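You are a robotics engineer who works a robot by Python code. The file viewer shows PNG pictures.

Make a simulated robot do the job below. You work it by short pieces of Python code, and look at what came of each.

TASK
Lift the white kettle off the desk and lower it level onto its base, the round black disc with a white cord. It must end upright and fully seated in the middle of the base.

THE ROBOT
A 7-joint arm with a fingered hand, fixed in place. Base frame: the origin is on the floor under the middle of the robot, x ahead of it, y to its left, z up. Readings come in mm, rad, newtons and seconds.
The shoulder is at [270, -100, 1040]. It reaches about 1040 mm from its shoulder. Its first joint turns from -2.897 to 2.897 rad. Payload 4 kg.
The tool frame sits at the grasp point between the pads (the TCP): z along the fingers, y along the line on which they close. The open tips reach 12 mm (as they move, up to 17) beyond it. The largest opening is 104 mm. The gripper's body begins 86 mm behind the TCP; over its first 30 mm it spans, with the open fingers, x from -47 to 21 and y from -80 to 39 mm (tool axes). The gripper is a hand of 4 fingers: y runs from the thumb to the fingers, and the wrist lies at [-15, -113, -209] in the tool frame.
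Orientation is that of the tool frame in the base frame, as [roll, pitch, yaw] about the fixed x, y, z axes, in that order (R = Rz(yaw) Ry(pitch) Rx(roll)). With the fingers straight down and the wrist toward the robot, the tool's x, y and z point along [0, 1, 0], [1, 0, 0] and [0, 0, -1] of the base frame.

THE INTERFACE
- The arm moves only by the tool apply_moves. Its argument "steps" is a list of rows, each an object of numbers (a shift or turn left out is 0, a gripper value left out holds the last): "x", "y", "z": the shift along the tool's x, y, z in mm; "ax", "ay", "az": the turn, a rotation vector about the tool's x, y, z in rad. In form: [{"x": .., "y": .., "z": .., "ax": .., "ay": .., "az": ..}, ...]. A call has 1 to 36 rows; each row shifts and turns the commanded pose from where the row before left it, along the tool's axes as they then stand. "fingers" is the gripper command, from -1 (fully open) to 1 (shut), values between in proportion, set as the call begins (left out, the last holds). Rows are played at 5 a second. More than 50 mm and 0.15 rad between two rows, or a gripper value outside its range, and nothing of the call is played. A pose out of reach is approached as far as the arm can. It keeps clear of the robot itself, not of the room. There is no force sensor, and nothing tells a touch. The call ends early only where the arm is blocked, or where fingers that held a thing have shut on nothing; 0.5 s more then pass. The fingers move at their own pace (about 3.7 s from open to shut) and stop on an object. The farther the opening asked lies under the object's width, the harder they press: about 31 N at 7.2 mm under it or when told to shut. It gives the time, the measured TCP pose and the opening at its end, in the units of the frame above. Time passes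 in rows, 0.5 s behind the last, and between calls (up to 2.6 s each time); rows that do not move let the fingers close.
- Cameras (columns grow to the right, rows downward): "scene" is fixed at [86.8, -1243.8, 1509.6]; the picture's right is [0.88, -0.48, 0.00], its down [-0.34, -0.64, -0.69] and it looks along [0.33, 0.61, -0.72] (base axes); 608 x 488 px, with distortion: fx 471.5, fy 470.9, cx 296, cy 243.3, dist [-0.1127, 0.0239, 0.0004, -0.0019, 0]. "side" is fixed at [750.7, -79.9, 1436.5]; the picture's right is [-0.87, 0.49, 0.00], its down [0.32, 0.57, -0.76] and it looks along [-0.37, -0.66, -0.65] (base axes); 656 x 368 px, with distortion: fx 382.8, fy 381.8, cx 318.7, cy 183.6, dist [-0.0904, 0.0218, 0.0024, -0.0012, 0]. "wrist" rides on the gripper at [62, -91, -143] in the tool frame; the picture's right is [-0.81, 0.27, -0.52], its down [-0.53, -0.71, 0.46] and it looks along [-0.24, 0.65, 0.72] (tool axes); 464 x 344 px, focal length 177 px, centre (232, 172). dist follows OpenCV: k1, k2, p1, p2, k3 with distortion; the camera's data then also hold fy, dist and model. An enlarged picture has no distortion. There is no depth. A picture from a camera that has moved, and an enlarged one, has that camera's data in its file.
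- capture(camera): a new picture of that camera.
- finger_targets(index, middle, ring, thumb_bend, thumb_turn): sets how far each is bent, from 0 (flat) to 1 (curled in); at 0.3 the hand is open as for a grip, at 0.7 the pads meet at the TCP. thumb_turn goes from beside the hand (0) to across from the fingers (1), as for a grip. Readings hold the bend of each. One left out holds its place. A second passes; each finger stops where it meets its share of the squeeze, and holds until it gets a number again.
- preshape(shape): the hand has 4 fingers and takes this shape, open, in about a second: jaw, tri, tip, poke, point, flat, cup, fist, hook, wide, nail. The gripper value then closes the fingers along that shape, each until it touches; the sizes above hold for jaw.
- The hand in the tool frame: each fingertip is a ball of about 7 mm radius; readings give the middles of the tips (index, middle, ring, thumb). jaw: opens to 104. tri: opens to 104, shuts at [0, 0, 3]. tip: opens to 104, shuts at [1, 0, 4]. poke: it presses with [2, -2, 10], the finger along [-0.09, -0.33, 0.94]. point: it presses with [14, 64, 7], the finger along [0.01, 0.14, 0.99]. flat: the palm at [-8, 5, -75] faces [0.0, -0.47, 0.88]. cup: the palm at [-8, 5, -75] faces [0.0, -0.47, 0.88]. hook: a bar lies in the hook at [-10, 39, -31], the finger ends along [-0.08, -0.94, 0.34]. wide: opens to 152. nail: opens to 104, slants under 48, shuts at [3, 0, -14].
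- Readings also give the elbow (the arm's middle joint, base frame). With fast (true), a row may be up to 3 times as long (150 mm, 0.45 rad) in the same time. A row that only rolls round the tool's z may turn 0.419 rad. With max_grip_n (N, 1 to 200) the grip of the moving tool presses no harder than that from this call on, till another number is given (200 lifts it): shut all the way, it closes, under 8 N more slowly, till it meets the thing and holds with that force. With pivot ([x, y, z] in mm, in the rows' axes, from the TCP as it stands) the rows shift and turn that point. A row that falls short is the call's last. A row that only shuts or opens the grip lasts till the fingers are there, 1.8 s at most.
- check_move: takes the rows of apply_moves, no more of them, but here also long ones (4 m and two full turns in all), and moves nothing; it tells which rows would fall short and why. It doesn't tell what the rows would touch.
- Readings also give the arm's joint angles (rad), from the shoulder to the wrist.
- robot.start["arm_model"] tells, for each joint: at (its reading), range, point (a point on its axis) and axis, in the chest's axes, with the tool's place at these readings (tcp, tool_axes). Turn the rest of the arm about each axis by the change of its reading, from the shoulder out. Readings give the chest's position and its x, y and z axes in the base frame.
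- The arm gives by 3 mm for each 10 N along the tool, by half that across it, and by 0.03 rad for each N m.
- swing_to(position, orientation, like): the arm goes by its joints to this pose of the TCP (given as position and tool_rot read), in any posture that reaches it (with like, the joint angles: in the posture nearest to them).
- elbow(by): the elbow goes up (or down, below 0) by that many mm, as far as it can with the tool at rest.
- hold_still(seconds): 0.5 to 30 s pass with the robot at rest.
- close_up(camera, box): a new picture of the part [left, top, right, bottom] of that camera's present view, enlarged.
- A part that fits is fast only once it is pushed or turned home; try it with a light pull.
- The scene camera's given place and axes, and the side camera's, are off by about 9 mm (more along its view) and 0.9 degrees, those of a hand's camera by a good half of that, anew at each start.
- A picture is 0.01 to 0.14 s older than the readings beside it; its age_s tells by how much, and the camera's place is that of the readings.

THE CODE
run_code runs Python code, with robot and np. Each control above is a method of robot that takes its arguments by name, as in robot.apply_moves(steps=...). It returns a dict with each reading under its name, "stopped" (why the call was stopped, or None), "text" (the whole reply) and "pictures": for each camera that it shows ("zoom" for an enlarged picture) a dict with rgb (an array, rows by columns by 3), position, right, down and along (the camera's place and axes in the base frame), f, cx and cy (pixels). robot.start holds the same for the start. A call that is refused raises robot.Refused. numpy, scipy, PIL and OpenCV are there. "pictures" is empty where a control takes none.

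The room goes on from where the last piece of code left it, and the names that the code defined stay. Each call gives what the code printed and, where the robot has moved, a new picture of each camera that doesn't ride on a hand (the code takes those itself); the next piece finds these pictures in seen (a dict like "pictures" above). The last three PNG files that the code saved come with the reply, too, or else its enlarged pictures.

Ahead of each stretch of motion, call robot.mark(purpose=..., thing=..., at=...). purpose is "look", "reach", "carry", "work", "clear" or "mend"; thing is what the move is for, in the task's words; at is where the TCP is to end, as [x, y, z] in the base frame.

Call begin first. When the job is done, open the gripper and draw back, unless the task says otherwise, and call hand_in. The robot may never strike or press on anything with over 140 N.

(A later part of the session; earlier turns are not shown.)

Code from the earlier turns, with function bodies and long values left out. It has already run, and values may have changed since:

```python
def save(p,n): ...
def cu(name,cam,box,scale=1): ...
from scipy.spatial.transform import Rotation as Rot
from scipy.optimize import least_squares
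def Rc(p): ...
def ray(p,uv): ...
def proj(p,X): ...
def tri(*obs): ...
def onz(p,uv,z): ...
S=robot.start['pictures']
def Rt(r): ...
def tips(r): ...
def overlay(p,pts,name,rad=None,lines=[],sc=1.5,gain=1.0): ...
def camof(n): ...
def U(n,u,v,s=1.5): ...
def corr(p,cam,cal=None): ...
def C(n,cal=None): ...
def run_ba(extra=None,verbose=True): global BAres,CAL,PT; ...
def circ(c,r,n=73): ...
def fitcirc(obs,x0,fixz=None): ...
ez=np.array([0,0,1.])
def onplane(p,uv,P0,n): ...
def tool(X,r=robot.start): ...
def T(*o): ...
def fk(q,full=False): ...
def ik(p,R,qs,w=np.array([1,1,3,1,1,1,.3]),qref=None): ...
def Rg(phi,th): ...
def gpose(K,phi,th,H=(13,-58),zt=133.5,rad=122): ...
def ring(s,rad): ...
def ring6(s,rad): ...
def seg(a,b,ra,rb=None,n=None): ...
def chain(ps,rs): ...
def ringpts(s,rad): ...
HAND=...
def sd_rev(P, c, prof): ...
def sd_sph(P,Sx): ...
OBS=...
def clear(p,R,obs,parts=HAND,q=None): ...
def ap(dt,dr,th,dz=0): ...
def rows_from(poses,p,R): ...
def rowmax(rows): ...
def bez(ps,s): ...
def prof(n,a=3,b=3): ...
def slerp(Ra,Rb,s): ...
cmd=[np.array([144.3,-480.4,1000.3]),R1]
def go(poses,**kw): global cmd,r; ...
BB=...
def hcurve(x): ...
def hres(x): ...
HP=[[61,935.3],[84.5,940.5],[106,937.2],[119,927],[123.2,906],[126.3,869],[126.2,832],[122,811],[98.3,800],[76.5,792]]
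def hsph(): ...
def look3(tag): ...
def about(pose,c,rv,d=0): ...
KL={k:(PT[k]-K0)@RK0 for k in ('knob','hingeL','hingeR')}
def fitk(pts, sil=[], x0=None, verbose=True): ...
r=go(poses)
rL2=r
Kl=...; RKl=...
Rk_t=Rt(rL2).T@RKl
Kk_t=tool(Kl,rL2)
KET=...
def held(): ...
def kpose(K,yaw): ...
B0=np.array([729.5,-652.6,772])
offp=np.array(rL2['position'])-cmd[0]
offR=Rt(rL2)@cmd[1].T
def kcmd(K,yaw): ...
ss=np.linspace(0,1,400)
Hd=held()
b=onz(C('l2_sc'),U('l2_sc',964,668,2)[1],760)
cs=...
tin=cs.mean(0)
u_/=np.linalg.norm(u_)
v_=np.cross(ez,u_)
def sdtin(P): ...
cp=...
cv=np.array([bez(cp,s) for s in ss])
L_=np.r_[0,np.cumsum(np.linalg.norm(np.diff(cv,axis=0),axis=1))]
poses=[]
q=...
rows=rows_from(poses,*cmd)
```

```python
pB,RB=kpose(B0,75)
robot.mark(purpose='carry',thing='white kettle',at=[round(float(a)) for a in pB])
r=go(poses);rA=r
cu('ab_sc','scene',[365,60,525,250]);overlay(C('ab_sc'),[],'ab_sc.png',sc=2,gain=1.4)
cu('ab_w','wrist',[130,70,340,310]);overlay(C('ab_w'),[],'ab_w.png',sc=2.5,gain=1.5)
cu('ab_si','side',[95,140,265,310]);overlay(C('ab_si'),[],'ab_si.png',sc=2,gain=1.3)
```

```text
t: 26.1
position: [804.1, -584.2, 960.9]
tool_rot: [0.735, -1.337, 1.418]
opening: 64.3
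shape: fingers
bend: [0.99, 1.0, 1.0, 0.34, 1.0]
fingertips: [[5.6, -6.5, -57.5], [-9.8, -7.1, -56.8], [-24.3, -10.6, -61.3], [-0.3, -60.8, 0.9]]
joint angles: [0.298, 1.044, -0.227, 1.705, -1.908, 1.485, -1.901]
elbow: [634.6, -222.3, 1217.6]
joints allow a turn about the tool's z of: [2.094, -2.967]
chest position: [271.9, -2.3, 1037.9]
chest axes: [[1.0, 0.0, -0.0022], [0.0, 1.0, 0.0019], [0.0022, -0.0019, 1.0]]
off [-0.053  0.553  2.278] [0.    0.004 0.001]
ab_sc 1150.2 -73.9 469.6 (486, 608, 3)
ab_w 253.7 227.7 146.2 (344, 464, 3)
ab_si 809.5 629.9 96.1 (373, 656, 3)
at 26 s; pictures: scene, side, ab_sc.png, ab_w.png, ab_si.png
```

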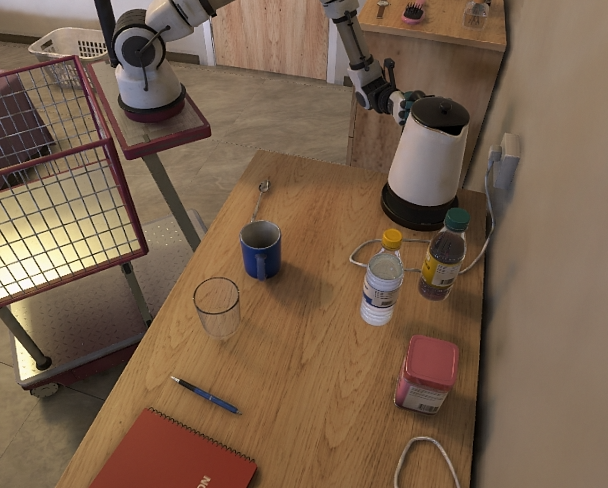

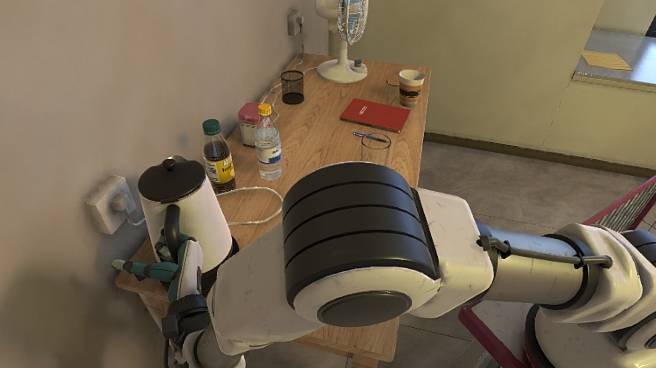

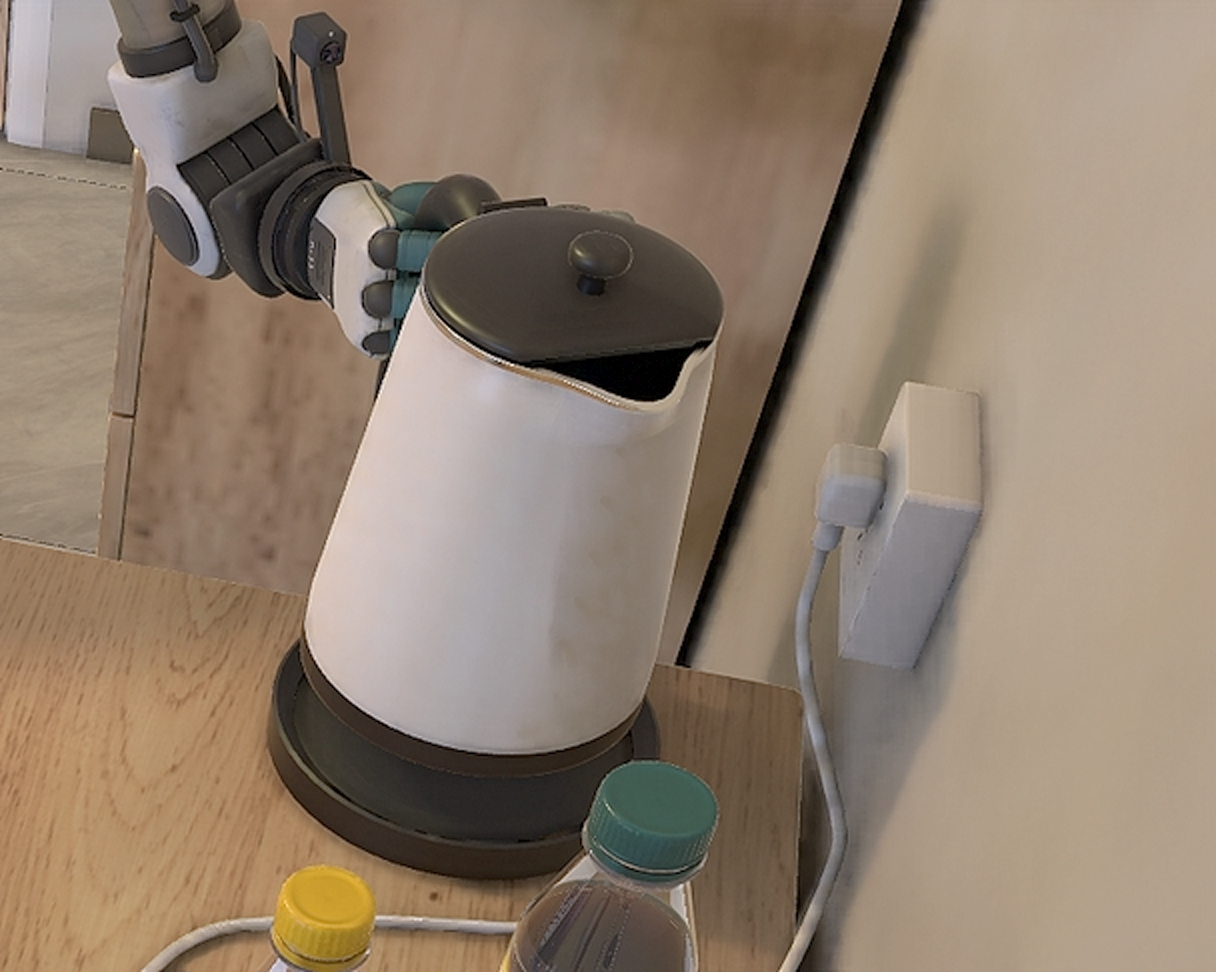

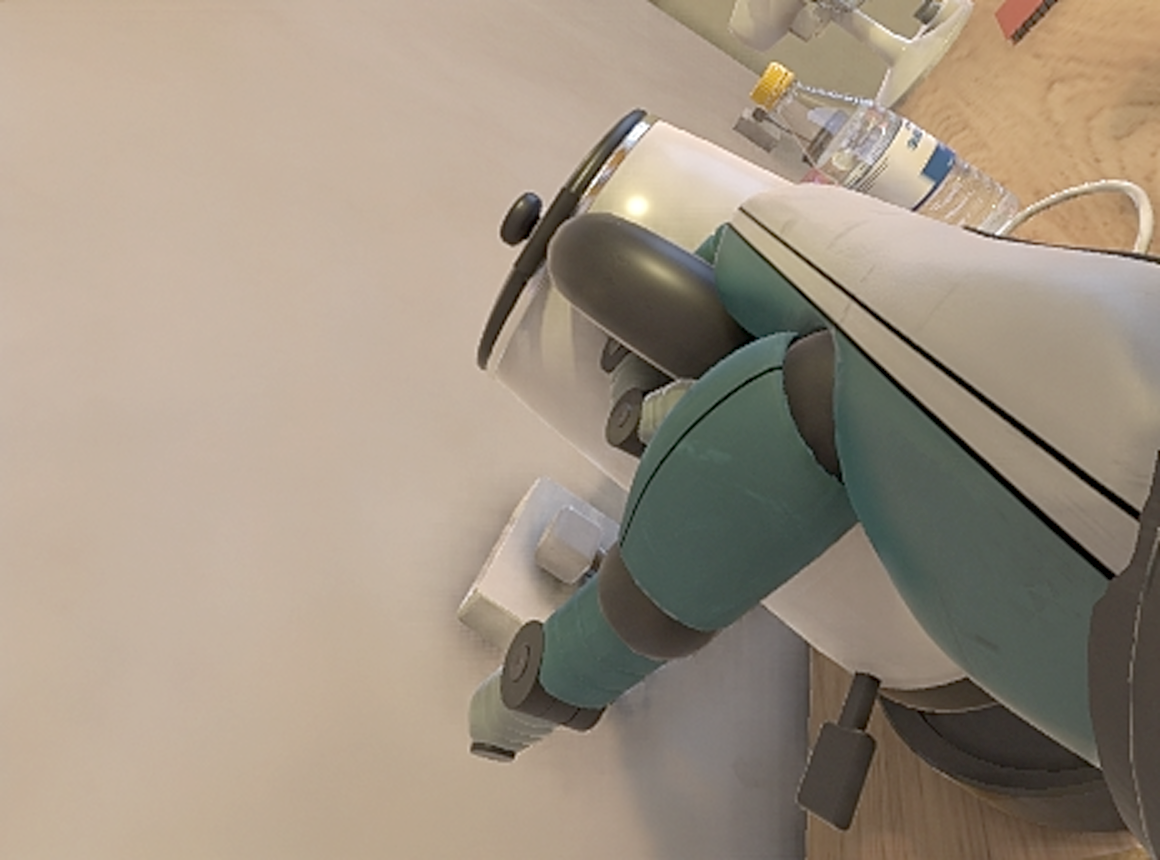

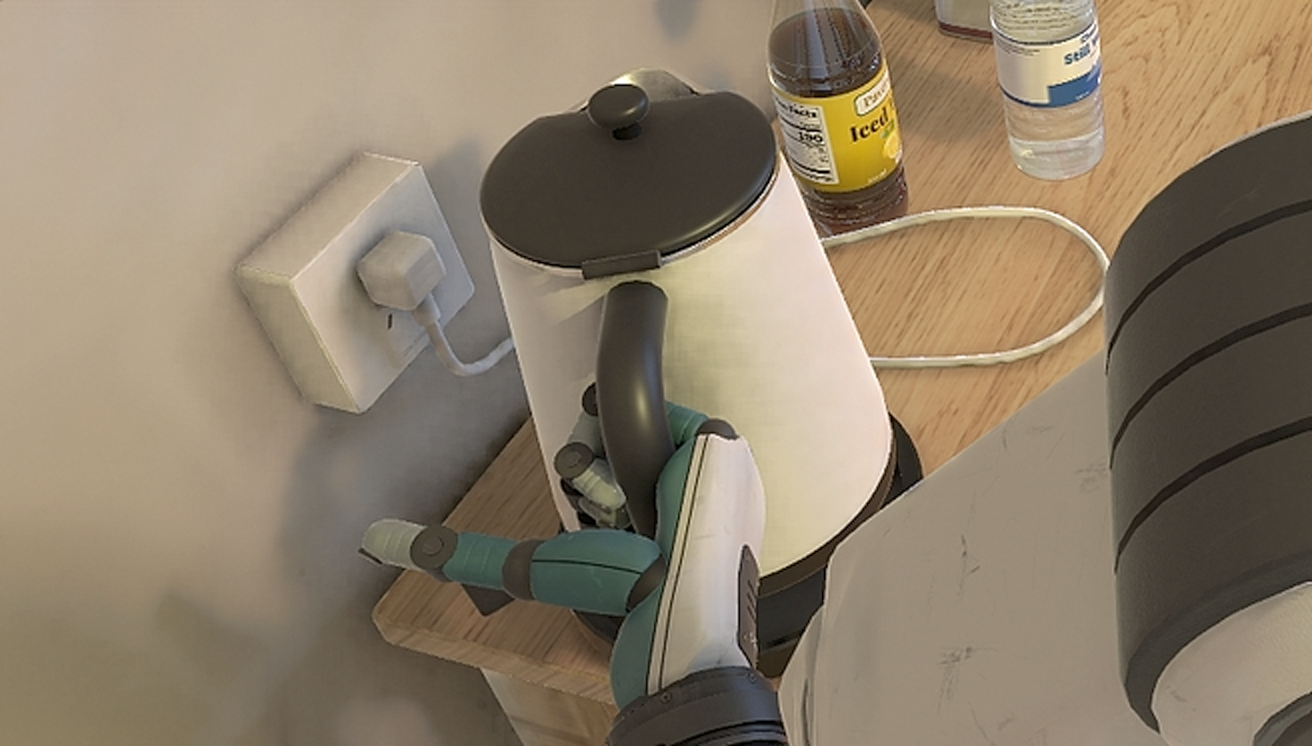

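```python
cu('ft_sc','scene',[375,165,468,235]);overlay(C('ft_sc'),[],'ft_sc.png',sc=2,gain=1.8)
cu('ft_w','wrist',[300,240,445,340]);overlay(C('ft_w'),[],'ft_w.png',sc=2.5,gain=1.8)
cu('ft_si','side',[150,228,248,305]);overlay(C('ft_si'),[],'ft_si.png',sc=2,gain=1.8)
```

```text
ft_sc 2978.2 -501.5 522.0 (486, 608, 3)
ft_w 566.5 -217.6 -205.6 (344, 464, 3)
ft_si 1792.3 898.0 -209.1 (373, 656, 3)
at 26 s; pictures: ft_sc.png, ft_w.png, ft_si.png
```

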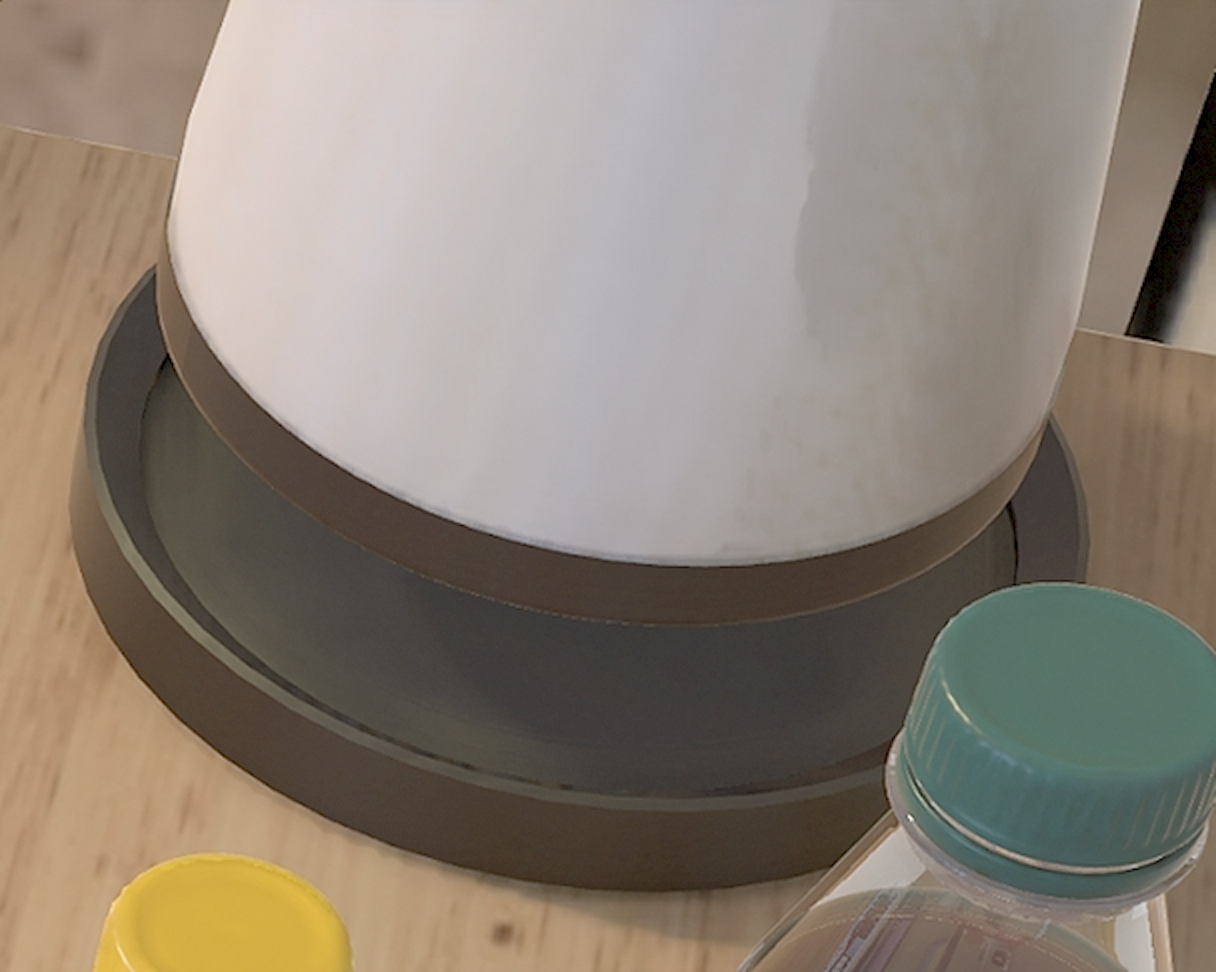

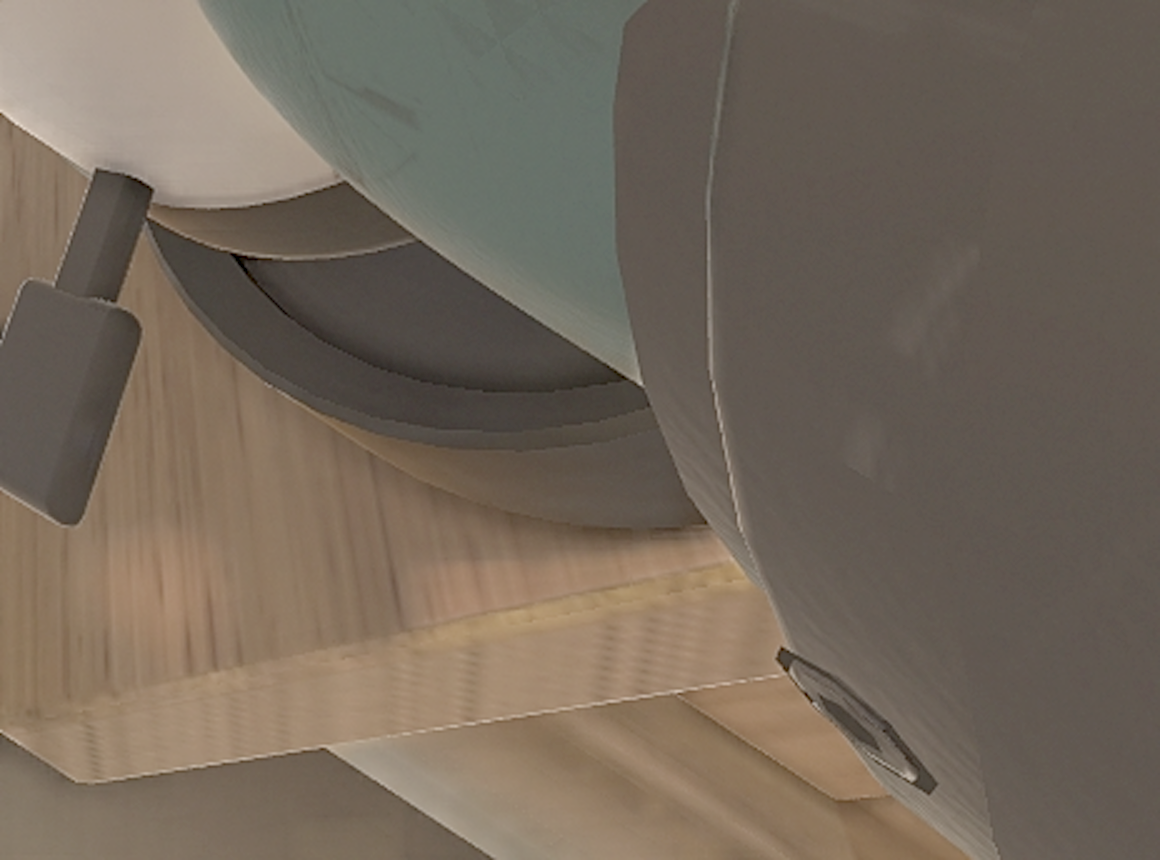

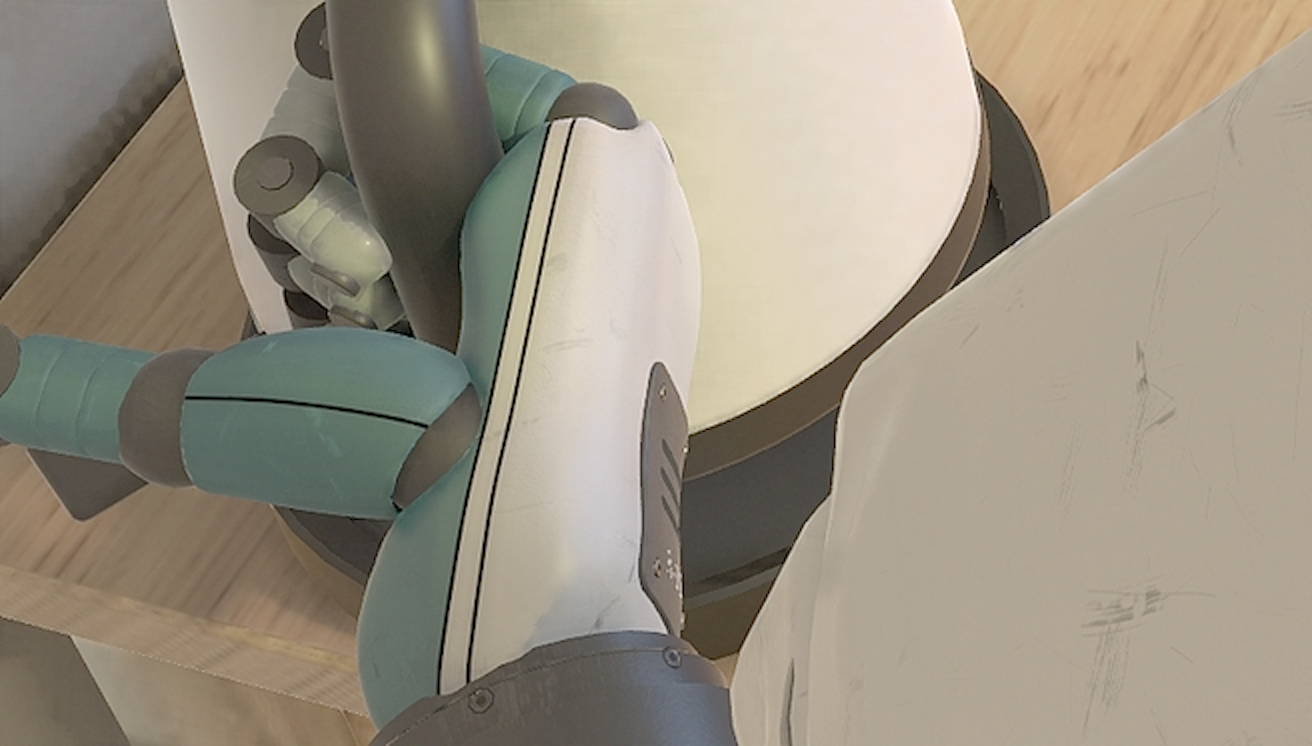

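```python
def UU(n,l,s): return [U(n,*a,s)[1] for a in l]
RIM={'ft_sc':UU('ft_sc',[(153,267),(105,335),(83,420),(100,510),(160,605),(270,698),(420,770),(600,807),(760,807),(875,782),(1052,415),(1080,480),(1088,550)],2),
 'b_sc':[(84,162),(150,110),(255,88),(350,99),(450,141),(510,195)],
 'b_si':[(146,220),(165,153),(220,96),(290,60),(365,49),(440,67),(485,112),(495,160)],
 'ft_si':UU('ft_si',[(980,70),(1020,120),(1045,185),(690,610),(765,585),(300,540),(355,582)],2)}
RIMW={'ft_w':UU('ft_w',[(150,240),(190,315),(265,381),(400,438),(520,450),(650,430)],2.5)}
x,e=fitcirc(RIM,[730,-650,780,90]);print('rim',x,e);rim=x
print('wrist resid',[round(np.linalg.norm(onz(C('ft_w'),uv,x[2])[:2]-x[:2])-x[3],1) for uv in RIMW['ft_w']])
BB['ft_sc']=UU('ft_sc',[(80,570),(130,665),(230,762),(380,840),(560,885),(700,888),(810,872)],2)
print('base bottom',fitcirc(BB,[730,-650,780,90]))
BT={'ft_sc':UU('ft_sc',[(170,260),(195,330),(250,400),(340,468),(450,521),(570,554),(700,567),(820,556),(930,521),(1010,466)],2),
 'ft_si':UU('ft_si',[(981,130),(968,195),(930,265),(870,332),(790,390),(700,431)],2)}
BTW={'ft_w':UU('ft_w',[(170,207),(230,208),(290,198),(338,184)],2.5)}
BO={'ft_sc':UU('ft_sc',[(163,340),(200,410),(270,486),(360,545),(480,597),(600,621),(720,625),(850,603),(950,556),(1010,503)],2),
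 'ft_si':UU('ft_si',[(988,195),(965,265),(830,412),(760,452),(690,477)],2)}
BOW={'ft_w':UU('ft_w',[(190,240),(250,257),(330,258),(405,243)],2.5)}
for nm,a,b in (('band top',BT,BTW),('foot',BO,BOW)):
    x,e=fitcirc(a,[730,-650,820,78]);print(nm,x,e,[round(np.linalg.norm(onz(C('ft_w'),uv,x[2])[:2]-x[:2])-x[3],1) for uv in b['ft_w']])
print('band at start',fitcirc({'k2_sc':UU('k2_sc',[(275,608),(330,670),(400,697),(470,698),(540,675),(600,625)],1.5),'h2_si':UU('h2_si',[(485,580),(540,635),(700,677),(800,677),(900,652),(980,605),(1012,560)],2)},[260,-968,773,78]))
Kp=np.array(rA['position'])+Rt(rA)@Kk_t;RKp=Rt(rA)@Rk_t;print('predicted',Kp,Rot.from_matrix(RKp).as_euler('ZYX',degrees=True))
pts=[('knob',U('ab_sc',602,248,2)),('knob',U('ab_si',617,101,2)),('hingeL',U('ab_si',660,257,2)),('hingeR',U('ab_si',583,268,2)),('hingeL',U('ab_sc',483,207,2)),('hingeR',U('ab_sc',545,202,2)),('swA',U('ft_si',77,518,2))]
print('knob',T(pts[0][1],pts[1][1]),'pred',Kp+RKp@KL['knob'])
sil=[((n,uv),78.3,13) for n,l in BT.items() for uv in l]
Ka,RKa=fitk(pts,sil,np.r_[Kp,Rot.from_matrix(RKp).as_rotvec()])
```

```text
rim [ 729.131 -652.299  781.385   90.478] 0.5638529471840883
wrist resid [np.float64(-1.3), np.float64(-0.4), np.float64(-1.1), np.float64(-1.3), np.float64(-1.1), np.float64(-1.0)]
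base bottom (array([ 729.094, -652.781,  761.936,   90.372]), np.float64(0.8770250378647404))
band top [ 727.806 -649.653  826.052   78.665] 0.2656120470154093 [np.float64(-0.1), np.float64(-0.2), np.float64(-0.2), np.float64(-0.1)]
foot [ 727.746 -649.578  812.381   78.558] 0.4318365887793618 [np.float64(0.0), np.float64(0.2), np.float64(0.2), np.float64(0.1)]
band at start (array([ 261.079, -969.408,  775.087,   79.062]), np.float64(2.5829524697334705))
predicted [ 728.901 -651.191  812.997] [75.07   0.054  0.333]
knob (array([ 725.659, -663.971, 1033.507]), [0.0, 0.0]) pred [ 727.086 -664.552 1035.757]
foot [ 728.526 -648.574  811.675] yaw/pitch(nose up +)/roll [73.832 -0.634  0.223] tilt 0.6718202700946279 foot z 810.7660908928123 812.5833983208178 
res [ 0.2 -0.4  0.2 -0.9 -0.7 -0.7 -0.4  0.6 -0.4 -0.4 -0.4 -1.3  0.2 -0.3  0.5  0.4  0.1  0.4  0.5  0.6  0.5  0.5  0.2  0.   0.3  0.1  0.3  0.4  0.5
  0.8]
at 26 s; pictures: none, as the robot has not moved
```

```python
Kf=np.array([727.8,-649.6,812.4]);Bc=np.array([729.2,-652.5,770.5])
lean=np.array([.8,-1.6,221.]);lean/=np.linalg.norm(lean);rv=np.cross(lean,ez);print(rv)
D=Bc-Kf
poses=[]
for s in prof(10,2,6):
    u=min(1,s*1.8);poses.append(about(cmd,Kf,rv*u,np.r_[D[:2]*u,D[2]*s]))
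robot.mark(purpose='carry',thing='white kettle',at=[round(float(a)) for a in poses[-1][0]])
r=go(poses);rS=r
def lookfoot(t):
    cu(t+'_sc','scene',[375,165,468,235]);overlay(C(t+'_sc'),[],t+'_sc.png',sc=2,gain=1.8)
    cu(t+'_w','wrist',[300,240,445,340]);overlay(C(t+'_w'),[],t+'_w.png',sc=2.5,gain=1.8)
    cu(t+'_si','side',[150,228,248,305]);overlay(C(t+'_si'),[],t+'_si.png',sc=2,gain=1.8)
lookfoot('st')
```

```text
[-0.007 -0.004  0.   ]
t: 28.4
position: [804.6, -586.1, 923.9]
tool_rot: [0.766, -1.334, 1.386]
opening: 64.7
shape: fingers
bend: [1.0, 1.0, 0.99, 0.34, 1.0]
fingertips: [[5.6, -6.5, -57.5], [-9.8, -7.1, -56.8], [-24.3, -10.6, -61.3], [-0.3, -60.8, 0.9]]
joint angles: [0.314, 1.124, -0.209, 1.656, -1.902, 1.506, -1.887]
elbow: [646.3, -230.4, 1187.9]
joints allow a turn about the tool's z of: [2.094, -2.793]
chest position: [272.1, -0.7, 1038.9]
chest axes: [[1.0, 0.0001, -0.0017], [0.0, 1.0, 0.001], [0.0017, -0.001, 1.0]]
off [-0.424  0.495  7.376] [ 0.006  0.015 -0.001]
st_sc 2978.2 -501.5 522.0 (486, 608, 3)
st_w 566.5 -217.6 -205.6 (344, 464, 3)
st_si 1792.3 898.0 -209.1 (373, 656, 3)
at 28 s; pictures: scene, side, st_sc.png, st_w.png, st_si.png
```

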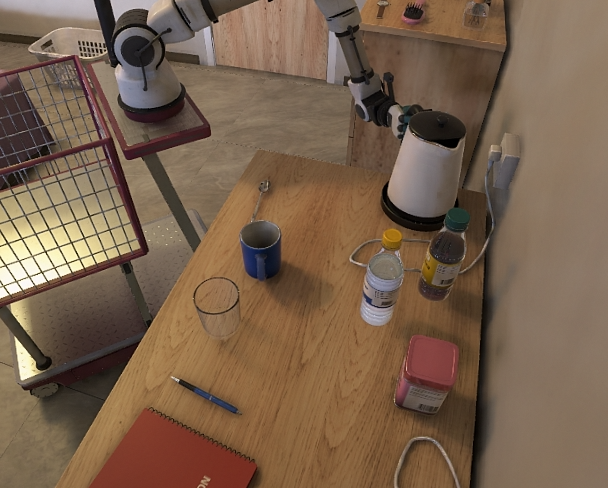

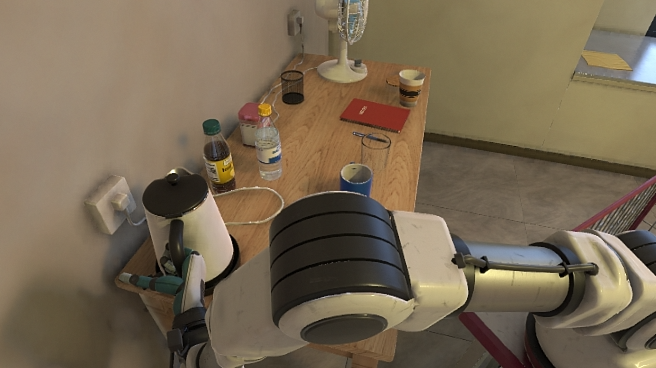

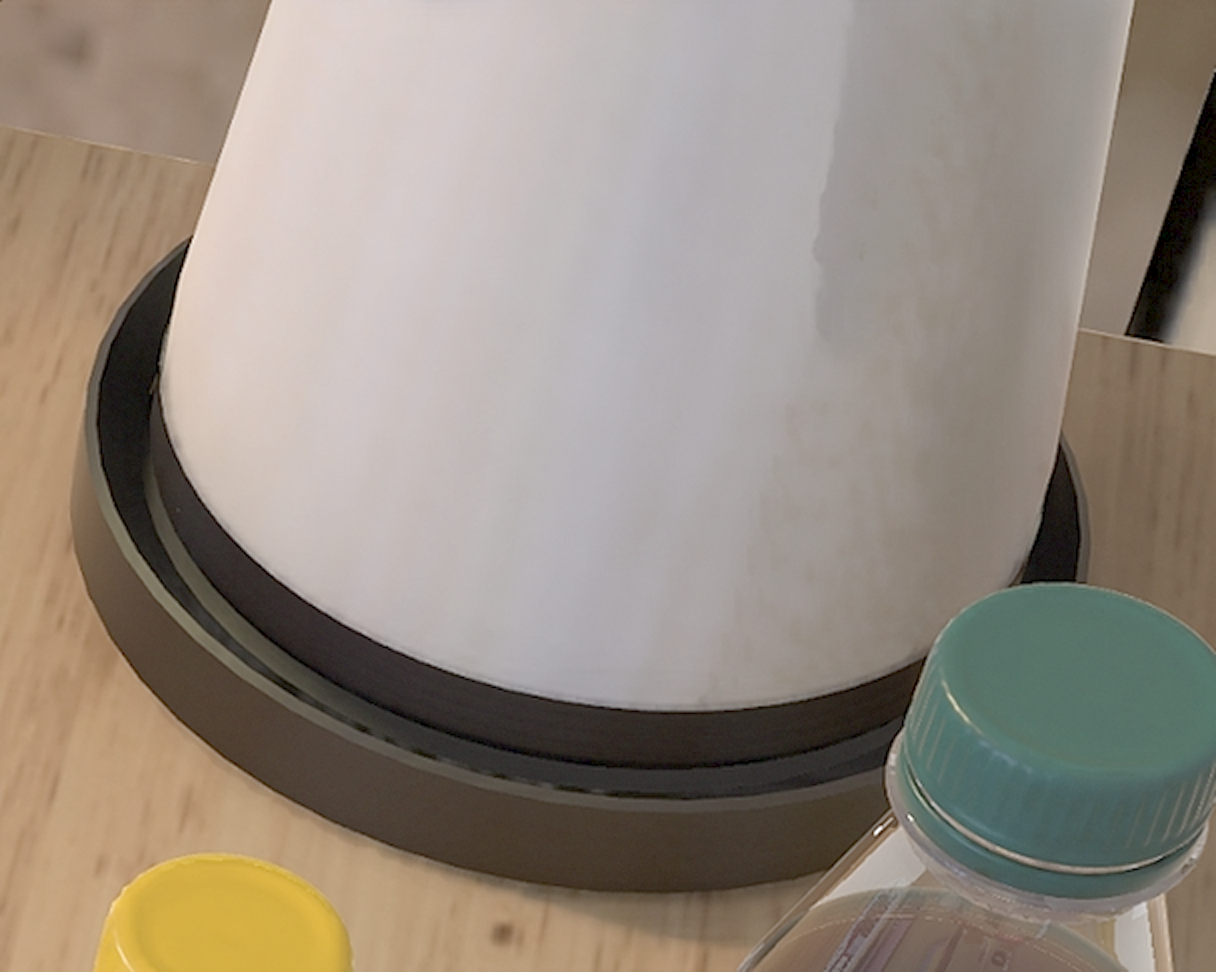

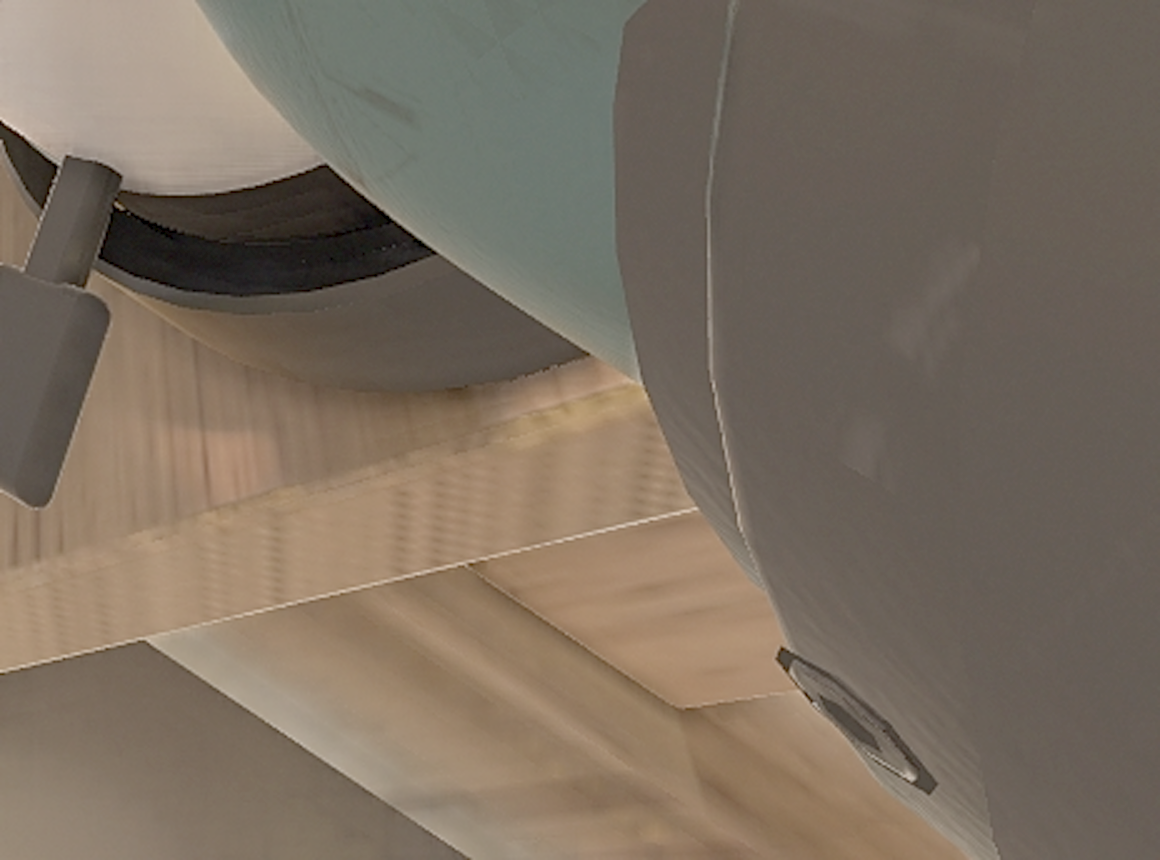

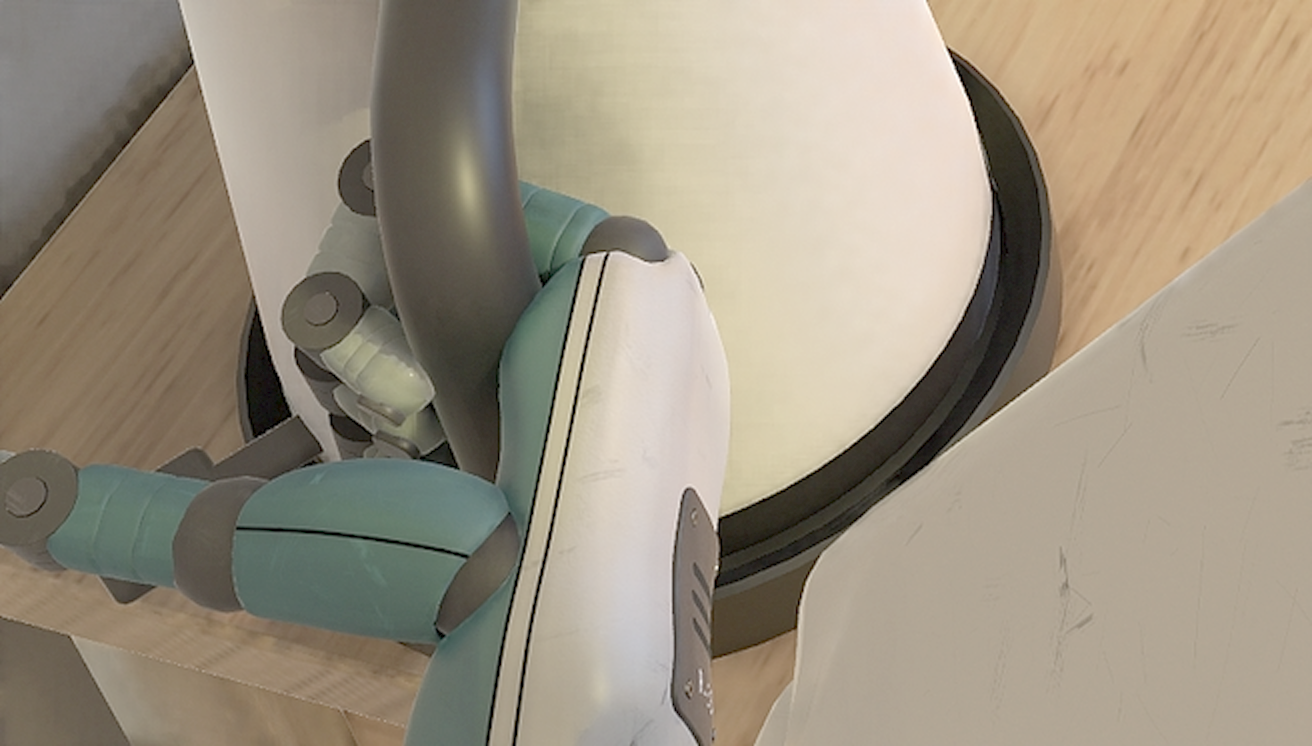

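```python
BT={'st_sc':UU('st_sc',[(162,415),(190,485),(245,552),(335,618),(445,669),(565,701),(690,712),(810,698),(915,661),(1020,572)],2),
 'st_si':UU('st_si',[(993,210),(982,275),(945,345),(885,415),(810,473),(725,515)],2)}
BTW={'st_w':UU('st_w',[(130,193),(195,195),(260,185),(322,166)],2.5)}
def fit3(obs,rad,x0):
    def res(x):
        n=np.array([x[3],x[4],1]);n/=np.linalg.norm(n)
        return [np.linalg.norm(onplane(C(k),uv,x[:3],n)-x[:3])-rad for k,l in obs.items() for uv in l]
    s=least_squares(res,np.r_[x0,0,0]);return s.x,np.abs(s.fun).max()
print(fitcirc(BT,[730,-650,790,78]));print(fit3(BT,78.66,[730,-650,790]));print(fit3({**BT,**BTW},78.66,[730,-650,790]))
cu('st2_sc','scene',[390,100,480,170]);overlay(C('st2_sc'),[],'st2_sc.png',sc=2,gain=1.4)
cu('st2_si','side',[130,160,225,240]);overlay(C('st2_si'),[],'st2_si.png',sc=2,gain=1.4)
overlay(C('b_si'),[],'b_si2.png',sc=2.2,gain=2.2)
```

```text
(array([ 729.577, -652.529,  794.543,   79.311]), np.float64(0.3846675398202706))
(array([ 728.524, -653.766,  793.596,    0.015,    0.02 ]), np.float64(0.284607725214741))
(array([ 728.541, -653.765,  793.656,    0.013,    0.02 ]), np.float64(0.298548640321485))
st2_sc 3017.8 -607.0 953.4 (486, 608, 3)
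st2_si 1742.7 980.8 111.0 (373, 656, 3)
at 28 s; pictures: st2_sc.png, st2_si.png, b_si2.png
```

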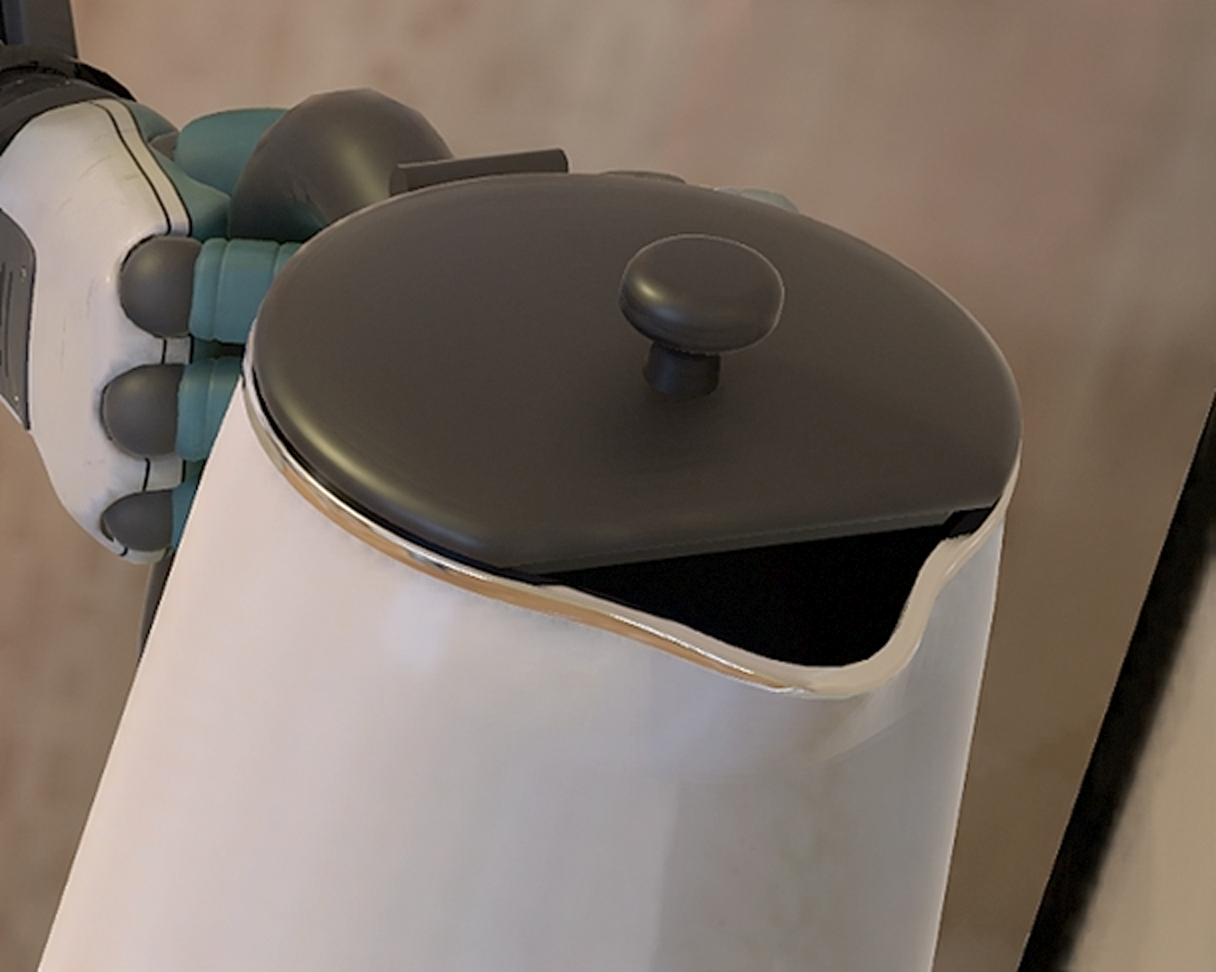

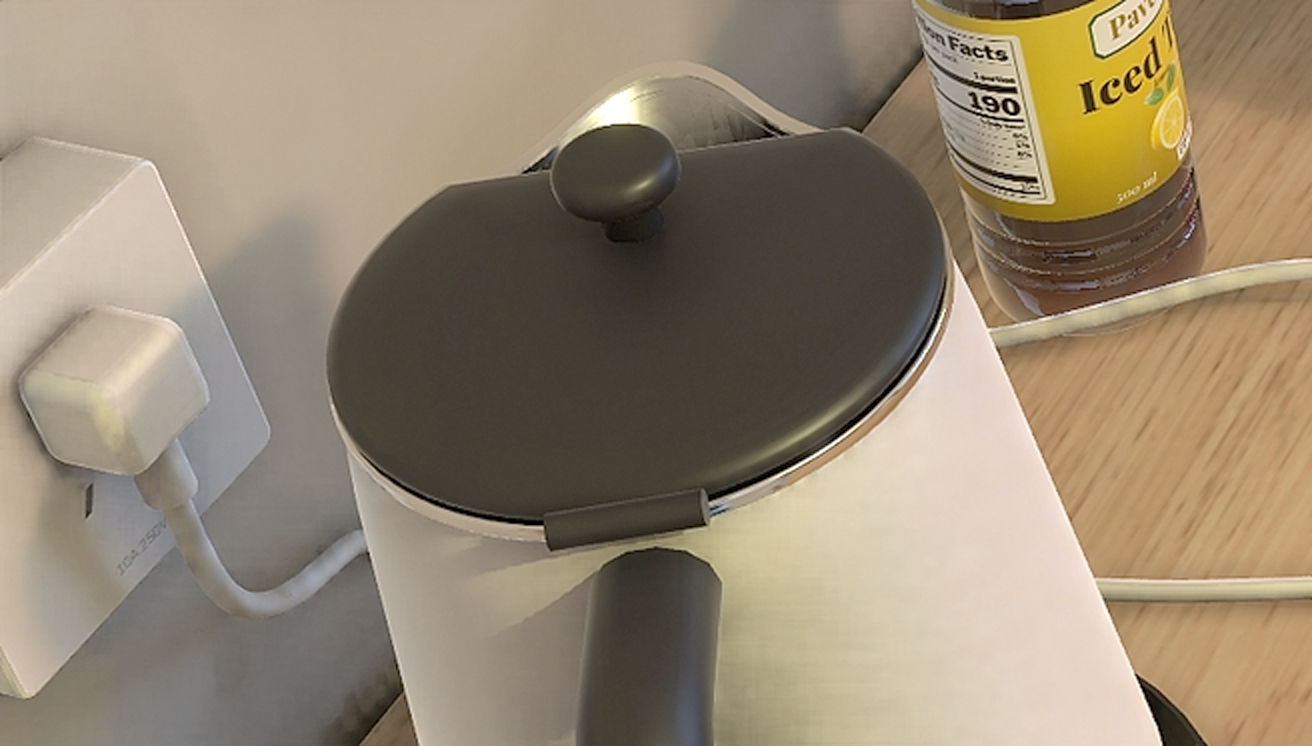

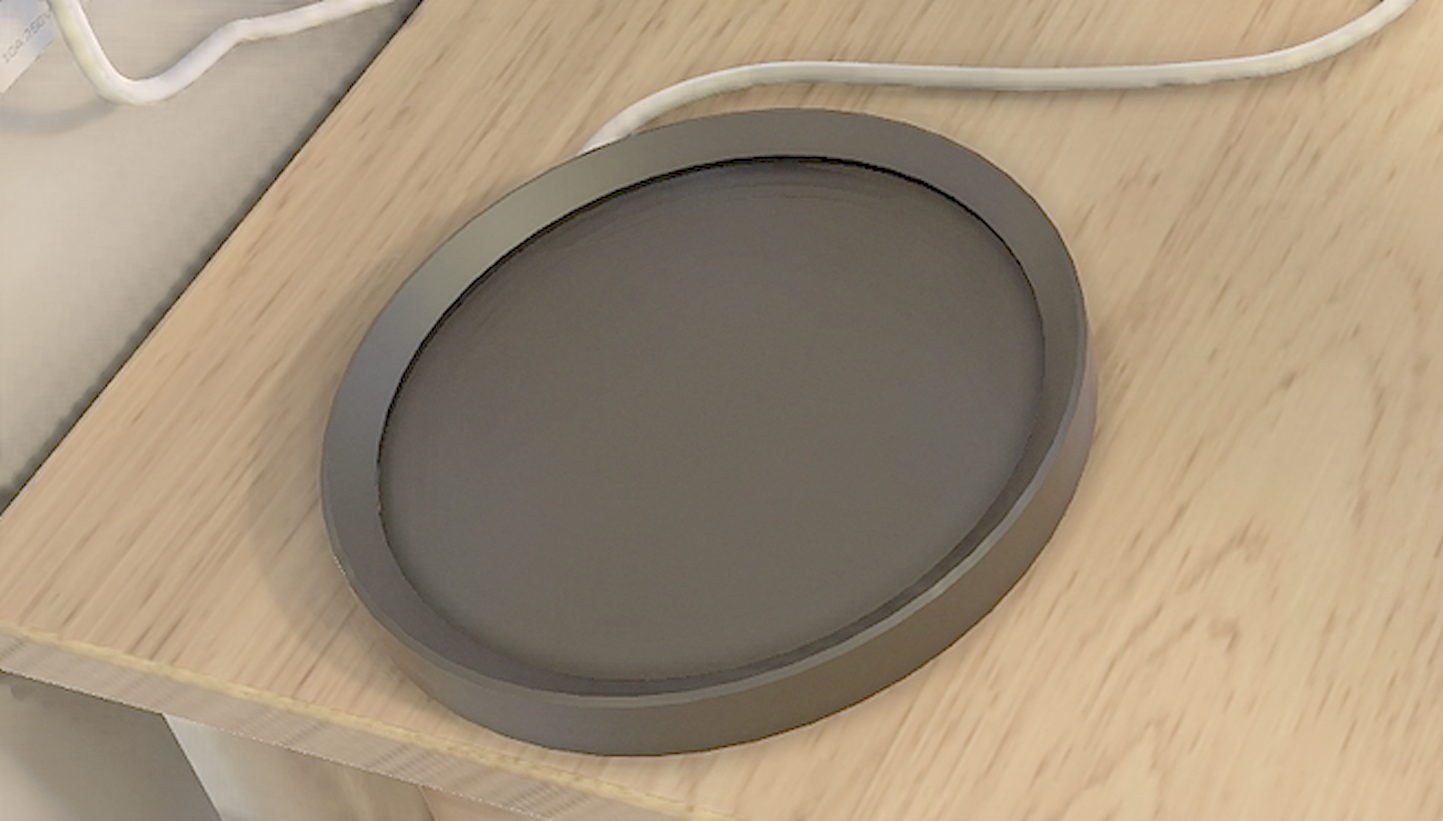

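```python
overlay(C('b_sc'),[],'b_sc2.png',sc=2.2,gain=2.2)
FL={'b_si':UU('b_si',[(384,450),(410,378),(470,293),(560,224),(660,180),(780,162),(880,172),(960,207),(1020,266),(1044,345)],2.2)}
NR={'b_si':UU('b_si',[(1020,455),(940,568),(800,655),(640,682),(510,663),(430,607),(385,525)],2.2)}
for nm,o in (('far floor edge',FL),('near edge',NR)):
    for z in (772,774,776,778,780):
        print(nm,z,np.array([np.linalg.norm(onz(C(n),uv,z)[:2]-rim[:2]) for n,l in o.items() for uv in l]).round(1))
print('knob',T(U('st2_sc',704,280,2),U('st2_si',615,165,2)))
```

```text
far floor edge 772 [79.5 79.4 80.4 80.7 80.9 80.1 80.1 79.7 79.5 78.5]
far floor edge 774 [78.7 78.2 78.8 78.8 79.  78.2 78.6 78.7 79.1 78.7]
far floor edge 776 [78.  77.1 77.2 76.9 77.  76.4 77.1 77.7 78.7 78.9]
far floor edge 778 [77.4 75.9 75.6 75.  75.  74.6 75.7 76.7 78.3 79.1]
far floor edge 780 [76.7 74.8 74.  73.2 73.1 72.9 74.3 75.8 78.  79.4]
near edge 772 [77.2 78.1 78.5 77.4 78.7 78.6 79.3]
near edge 774 [78.  79.4 80.  78.7 79.6 79.  79. ]
near edge 776 [78.9 80.7 81.5 80.  80.5 79.4 78.8]
near edge 778 [79.7 82.  83.  81.4 81.4 79.8 78.7]
near edge 780 [80.6 83.4 84.5 82.7 82.4 80.3 78.5]
knob (array([ 727.252, -662.533, 1000.487]), [0.1, 0.1])
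at 28 s; pictures: b_sc2.png
```

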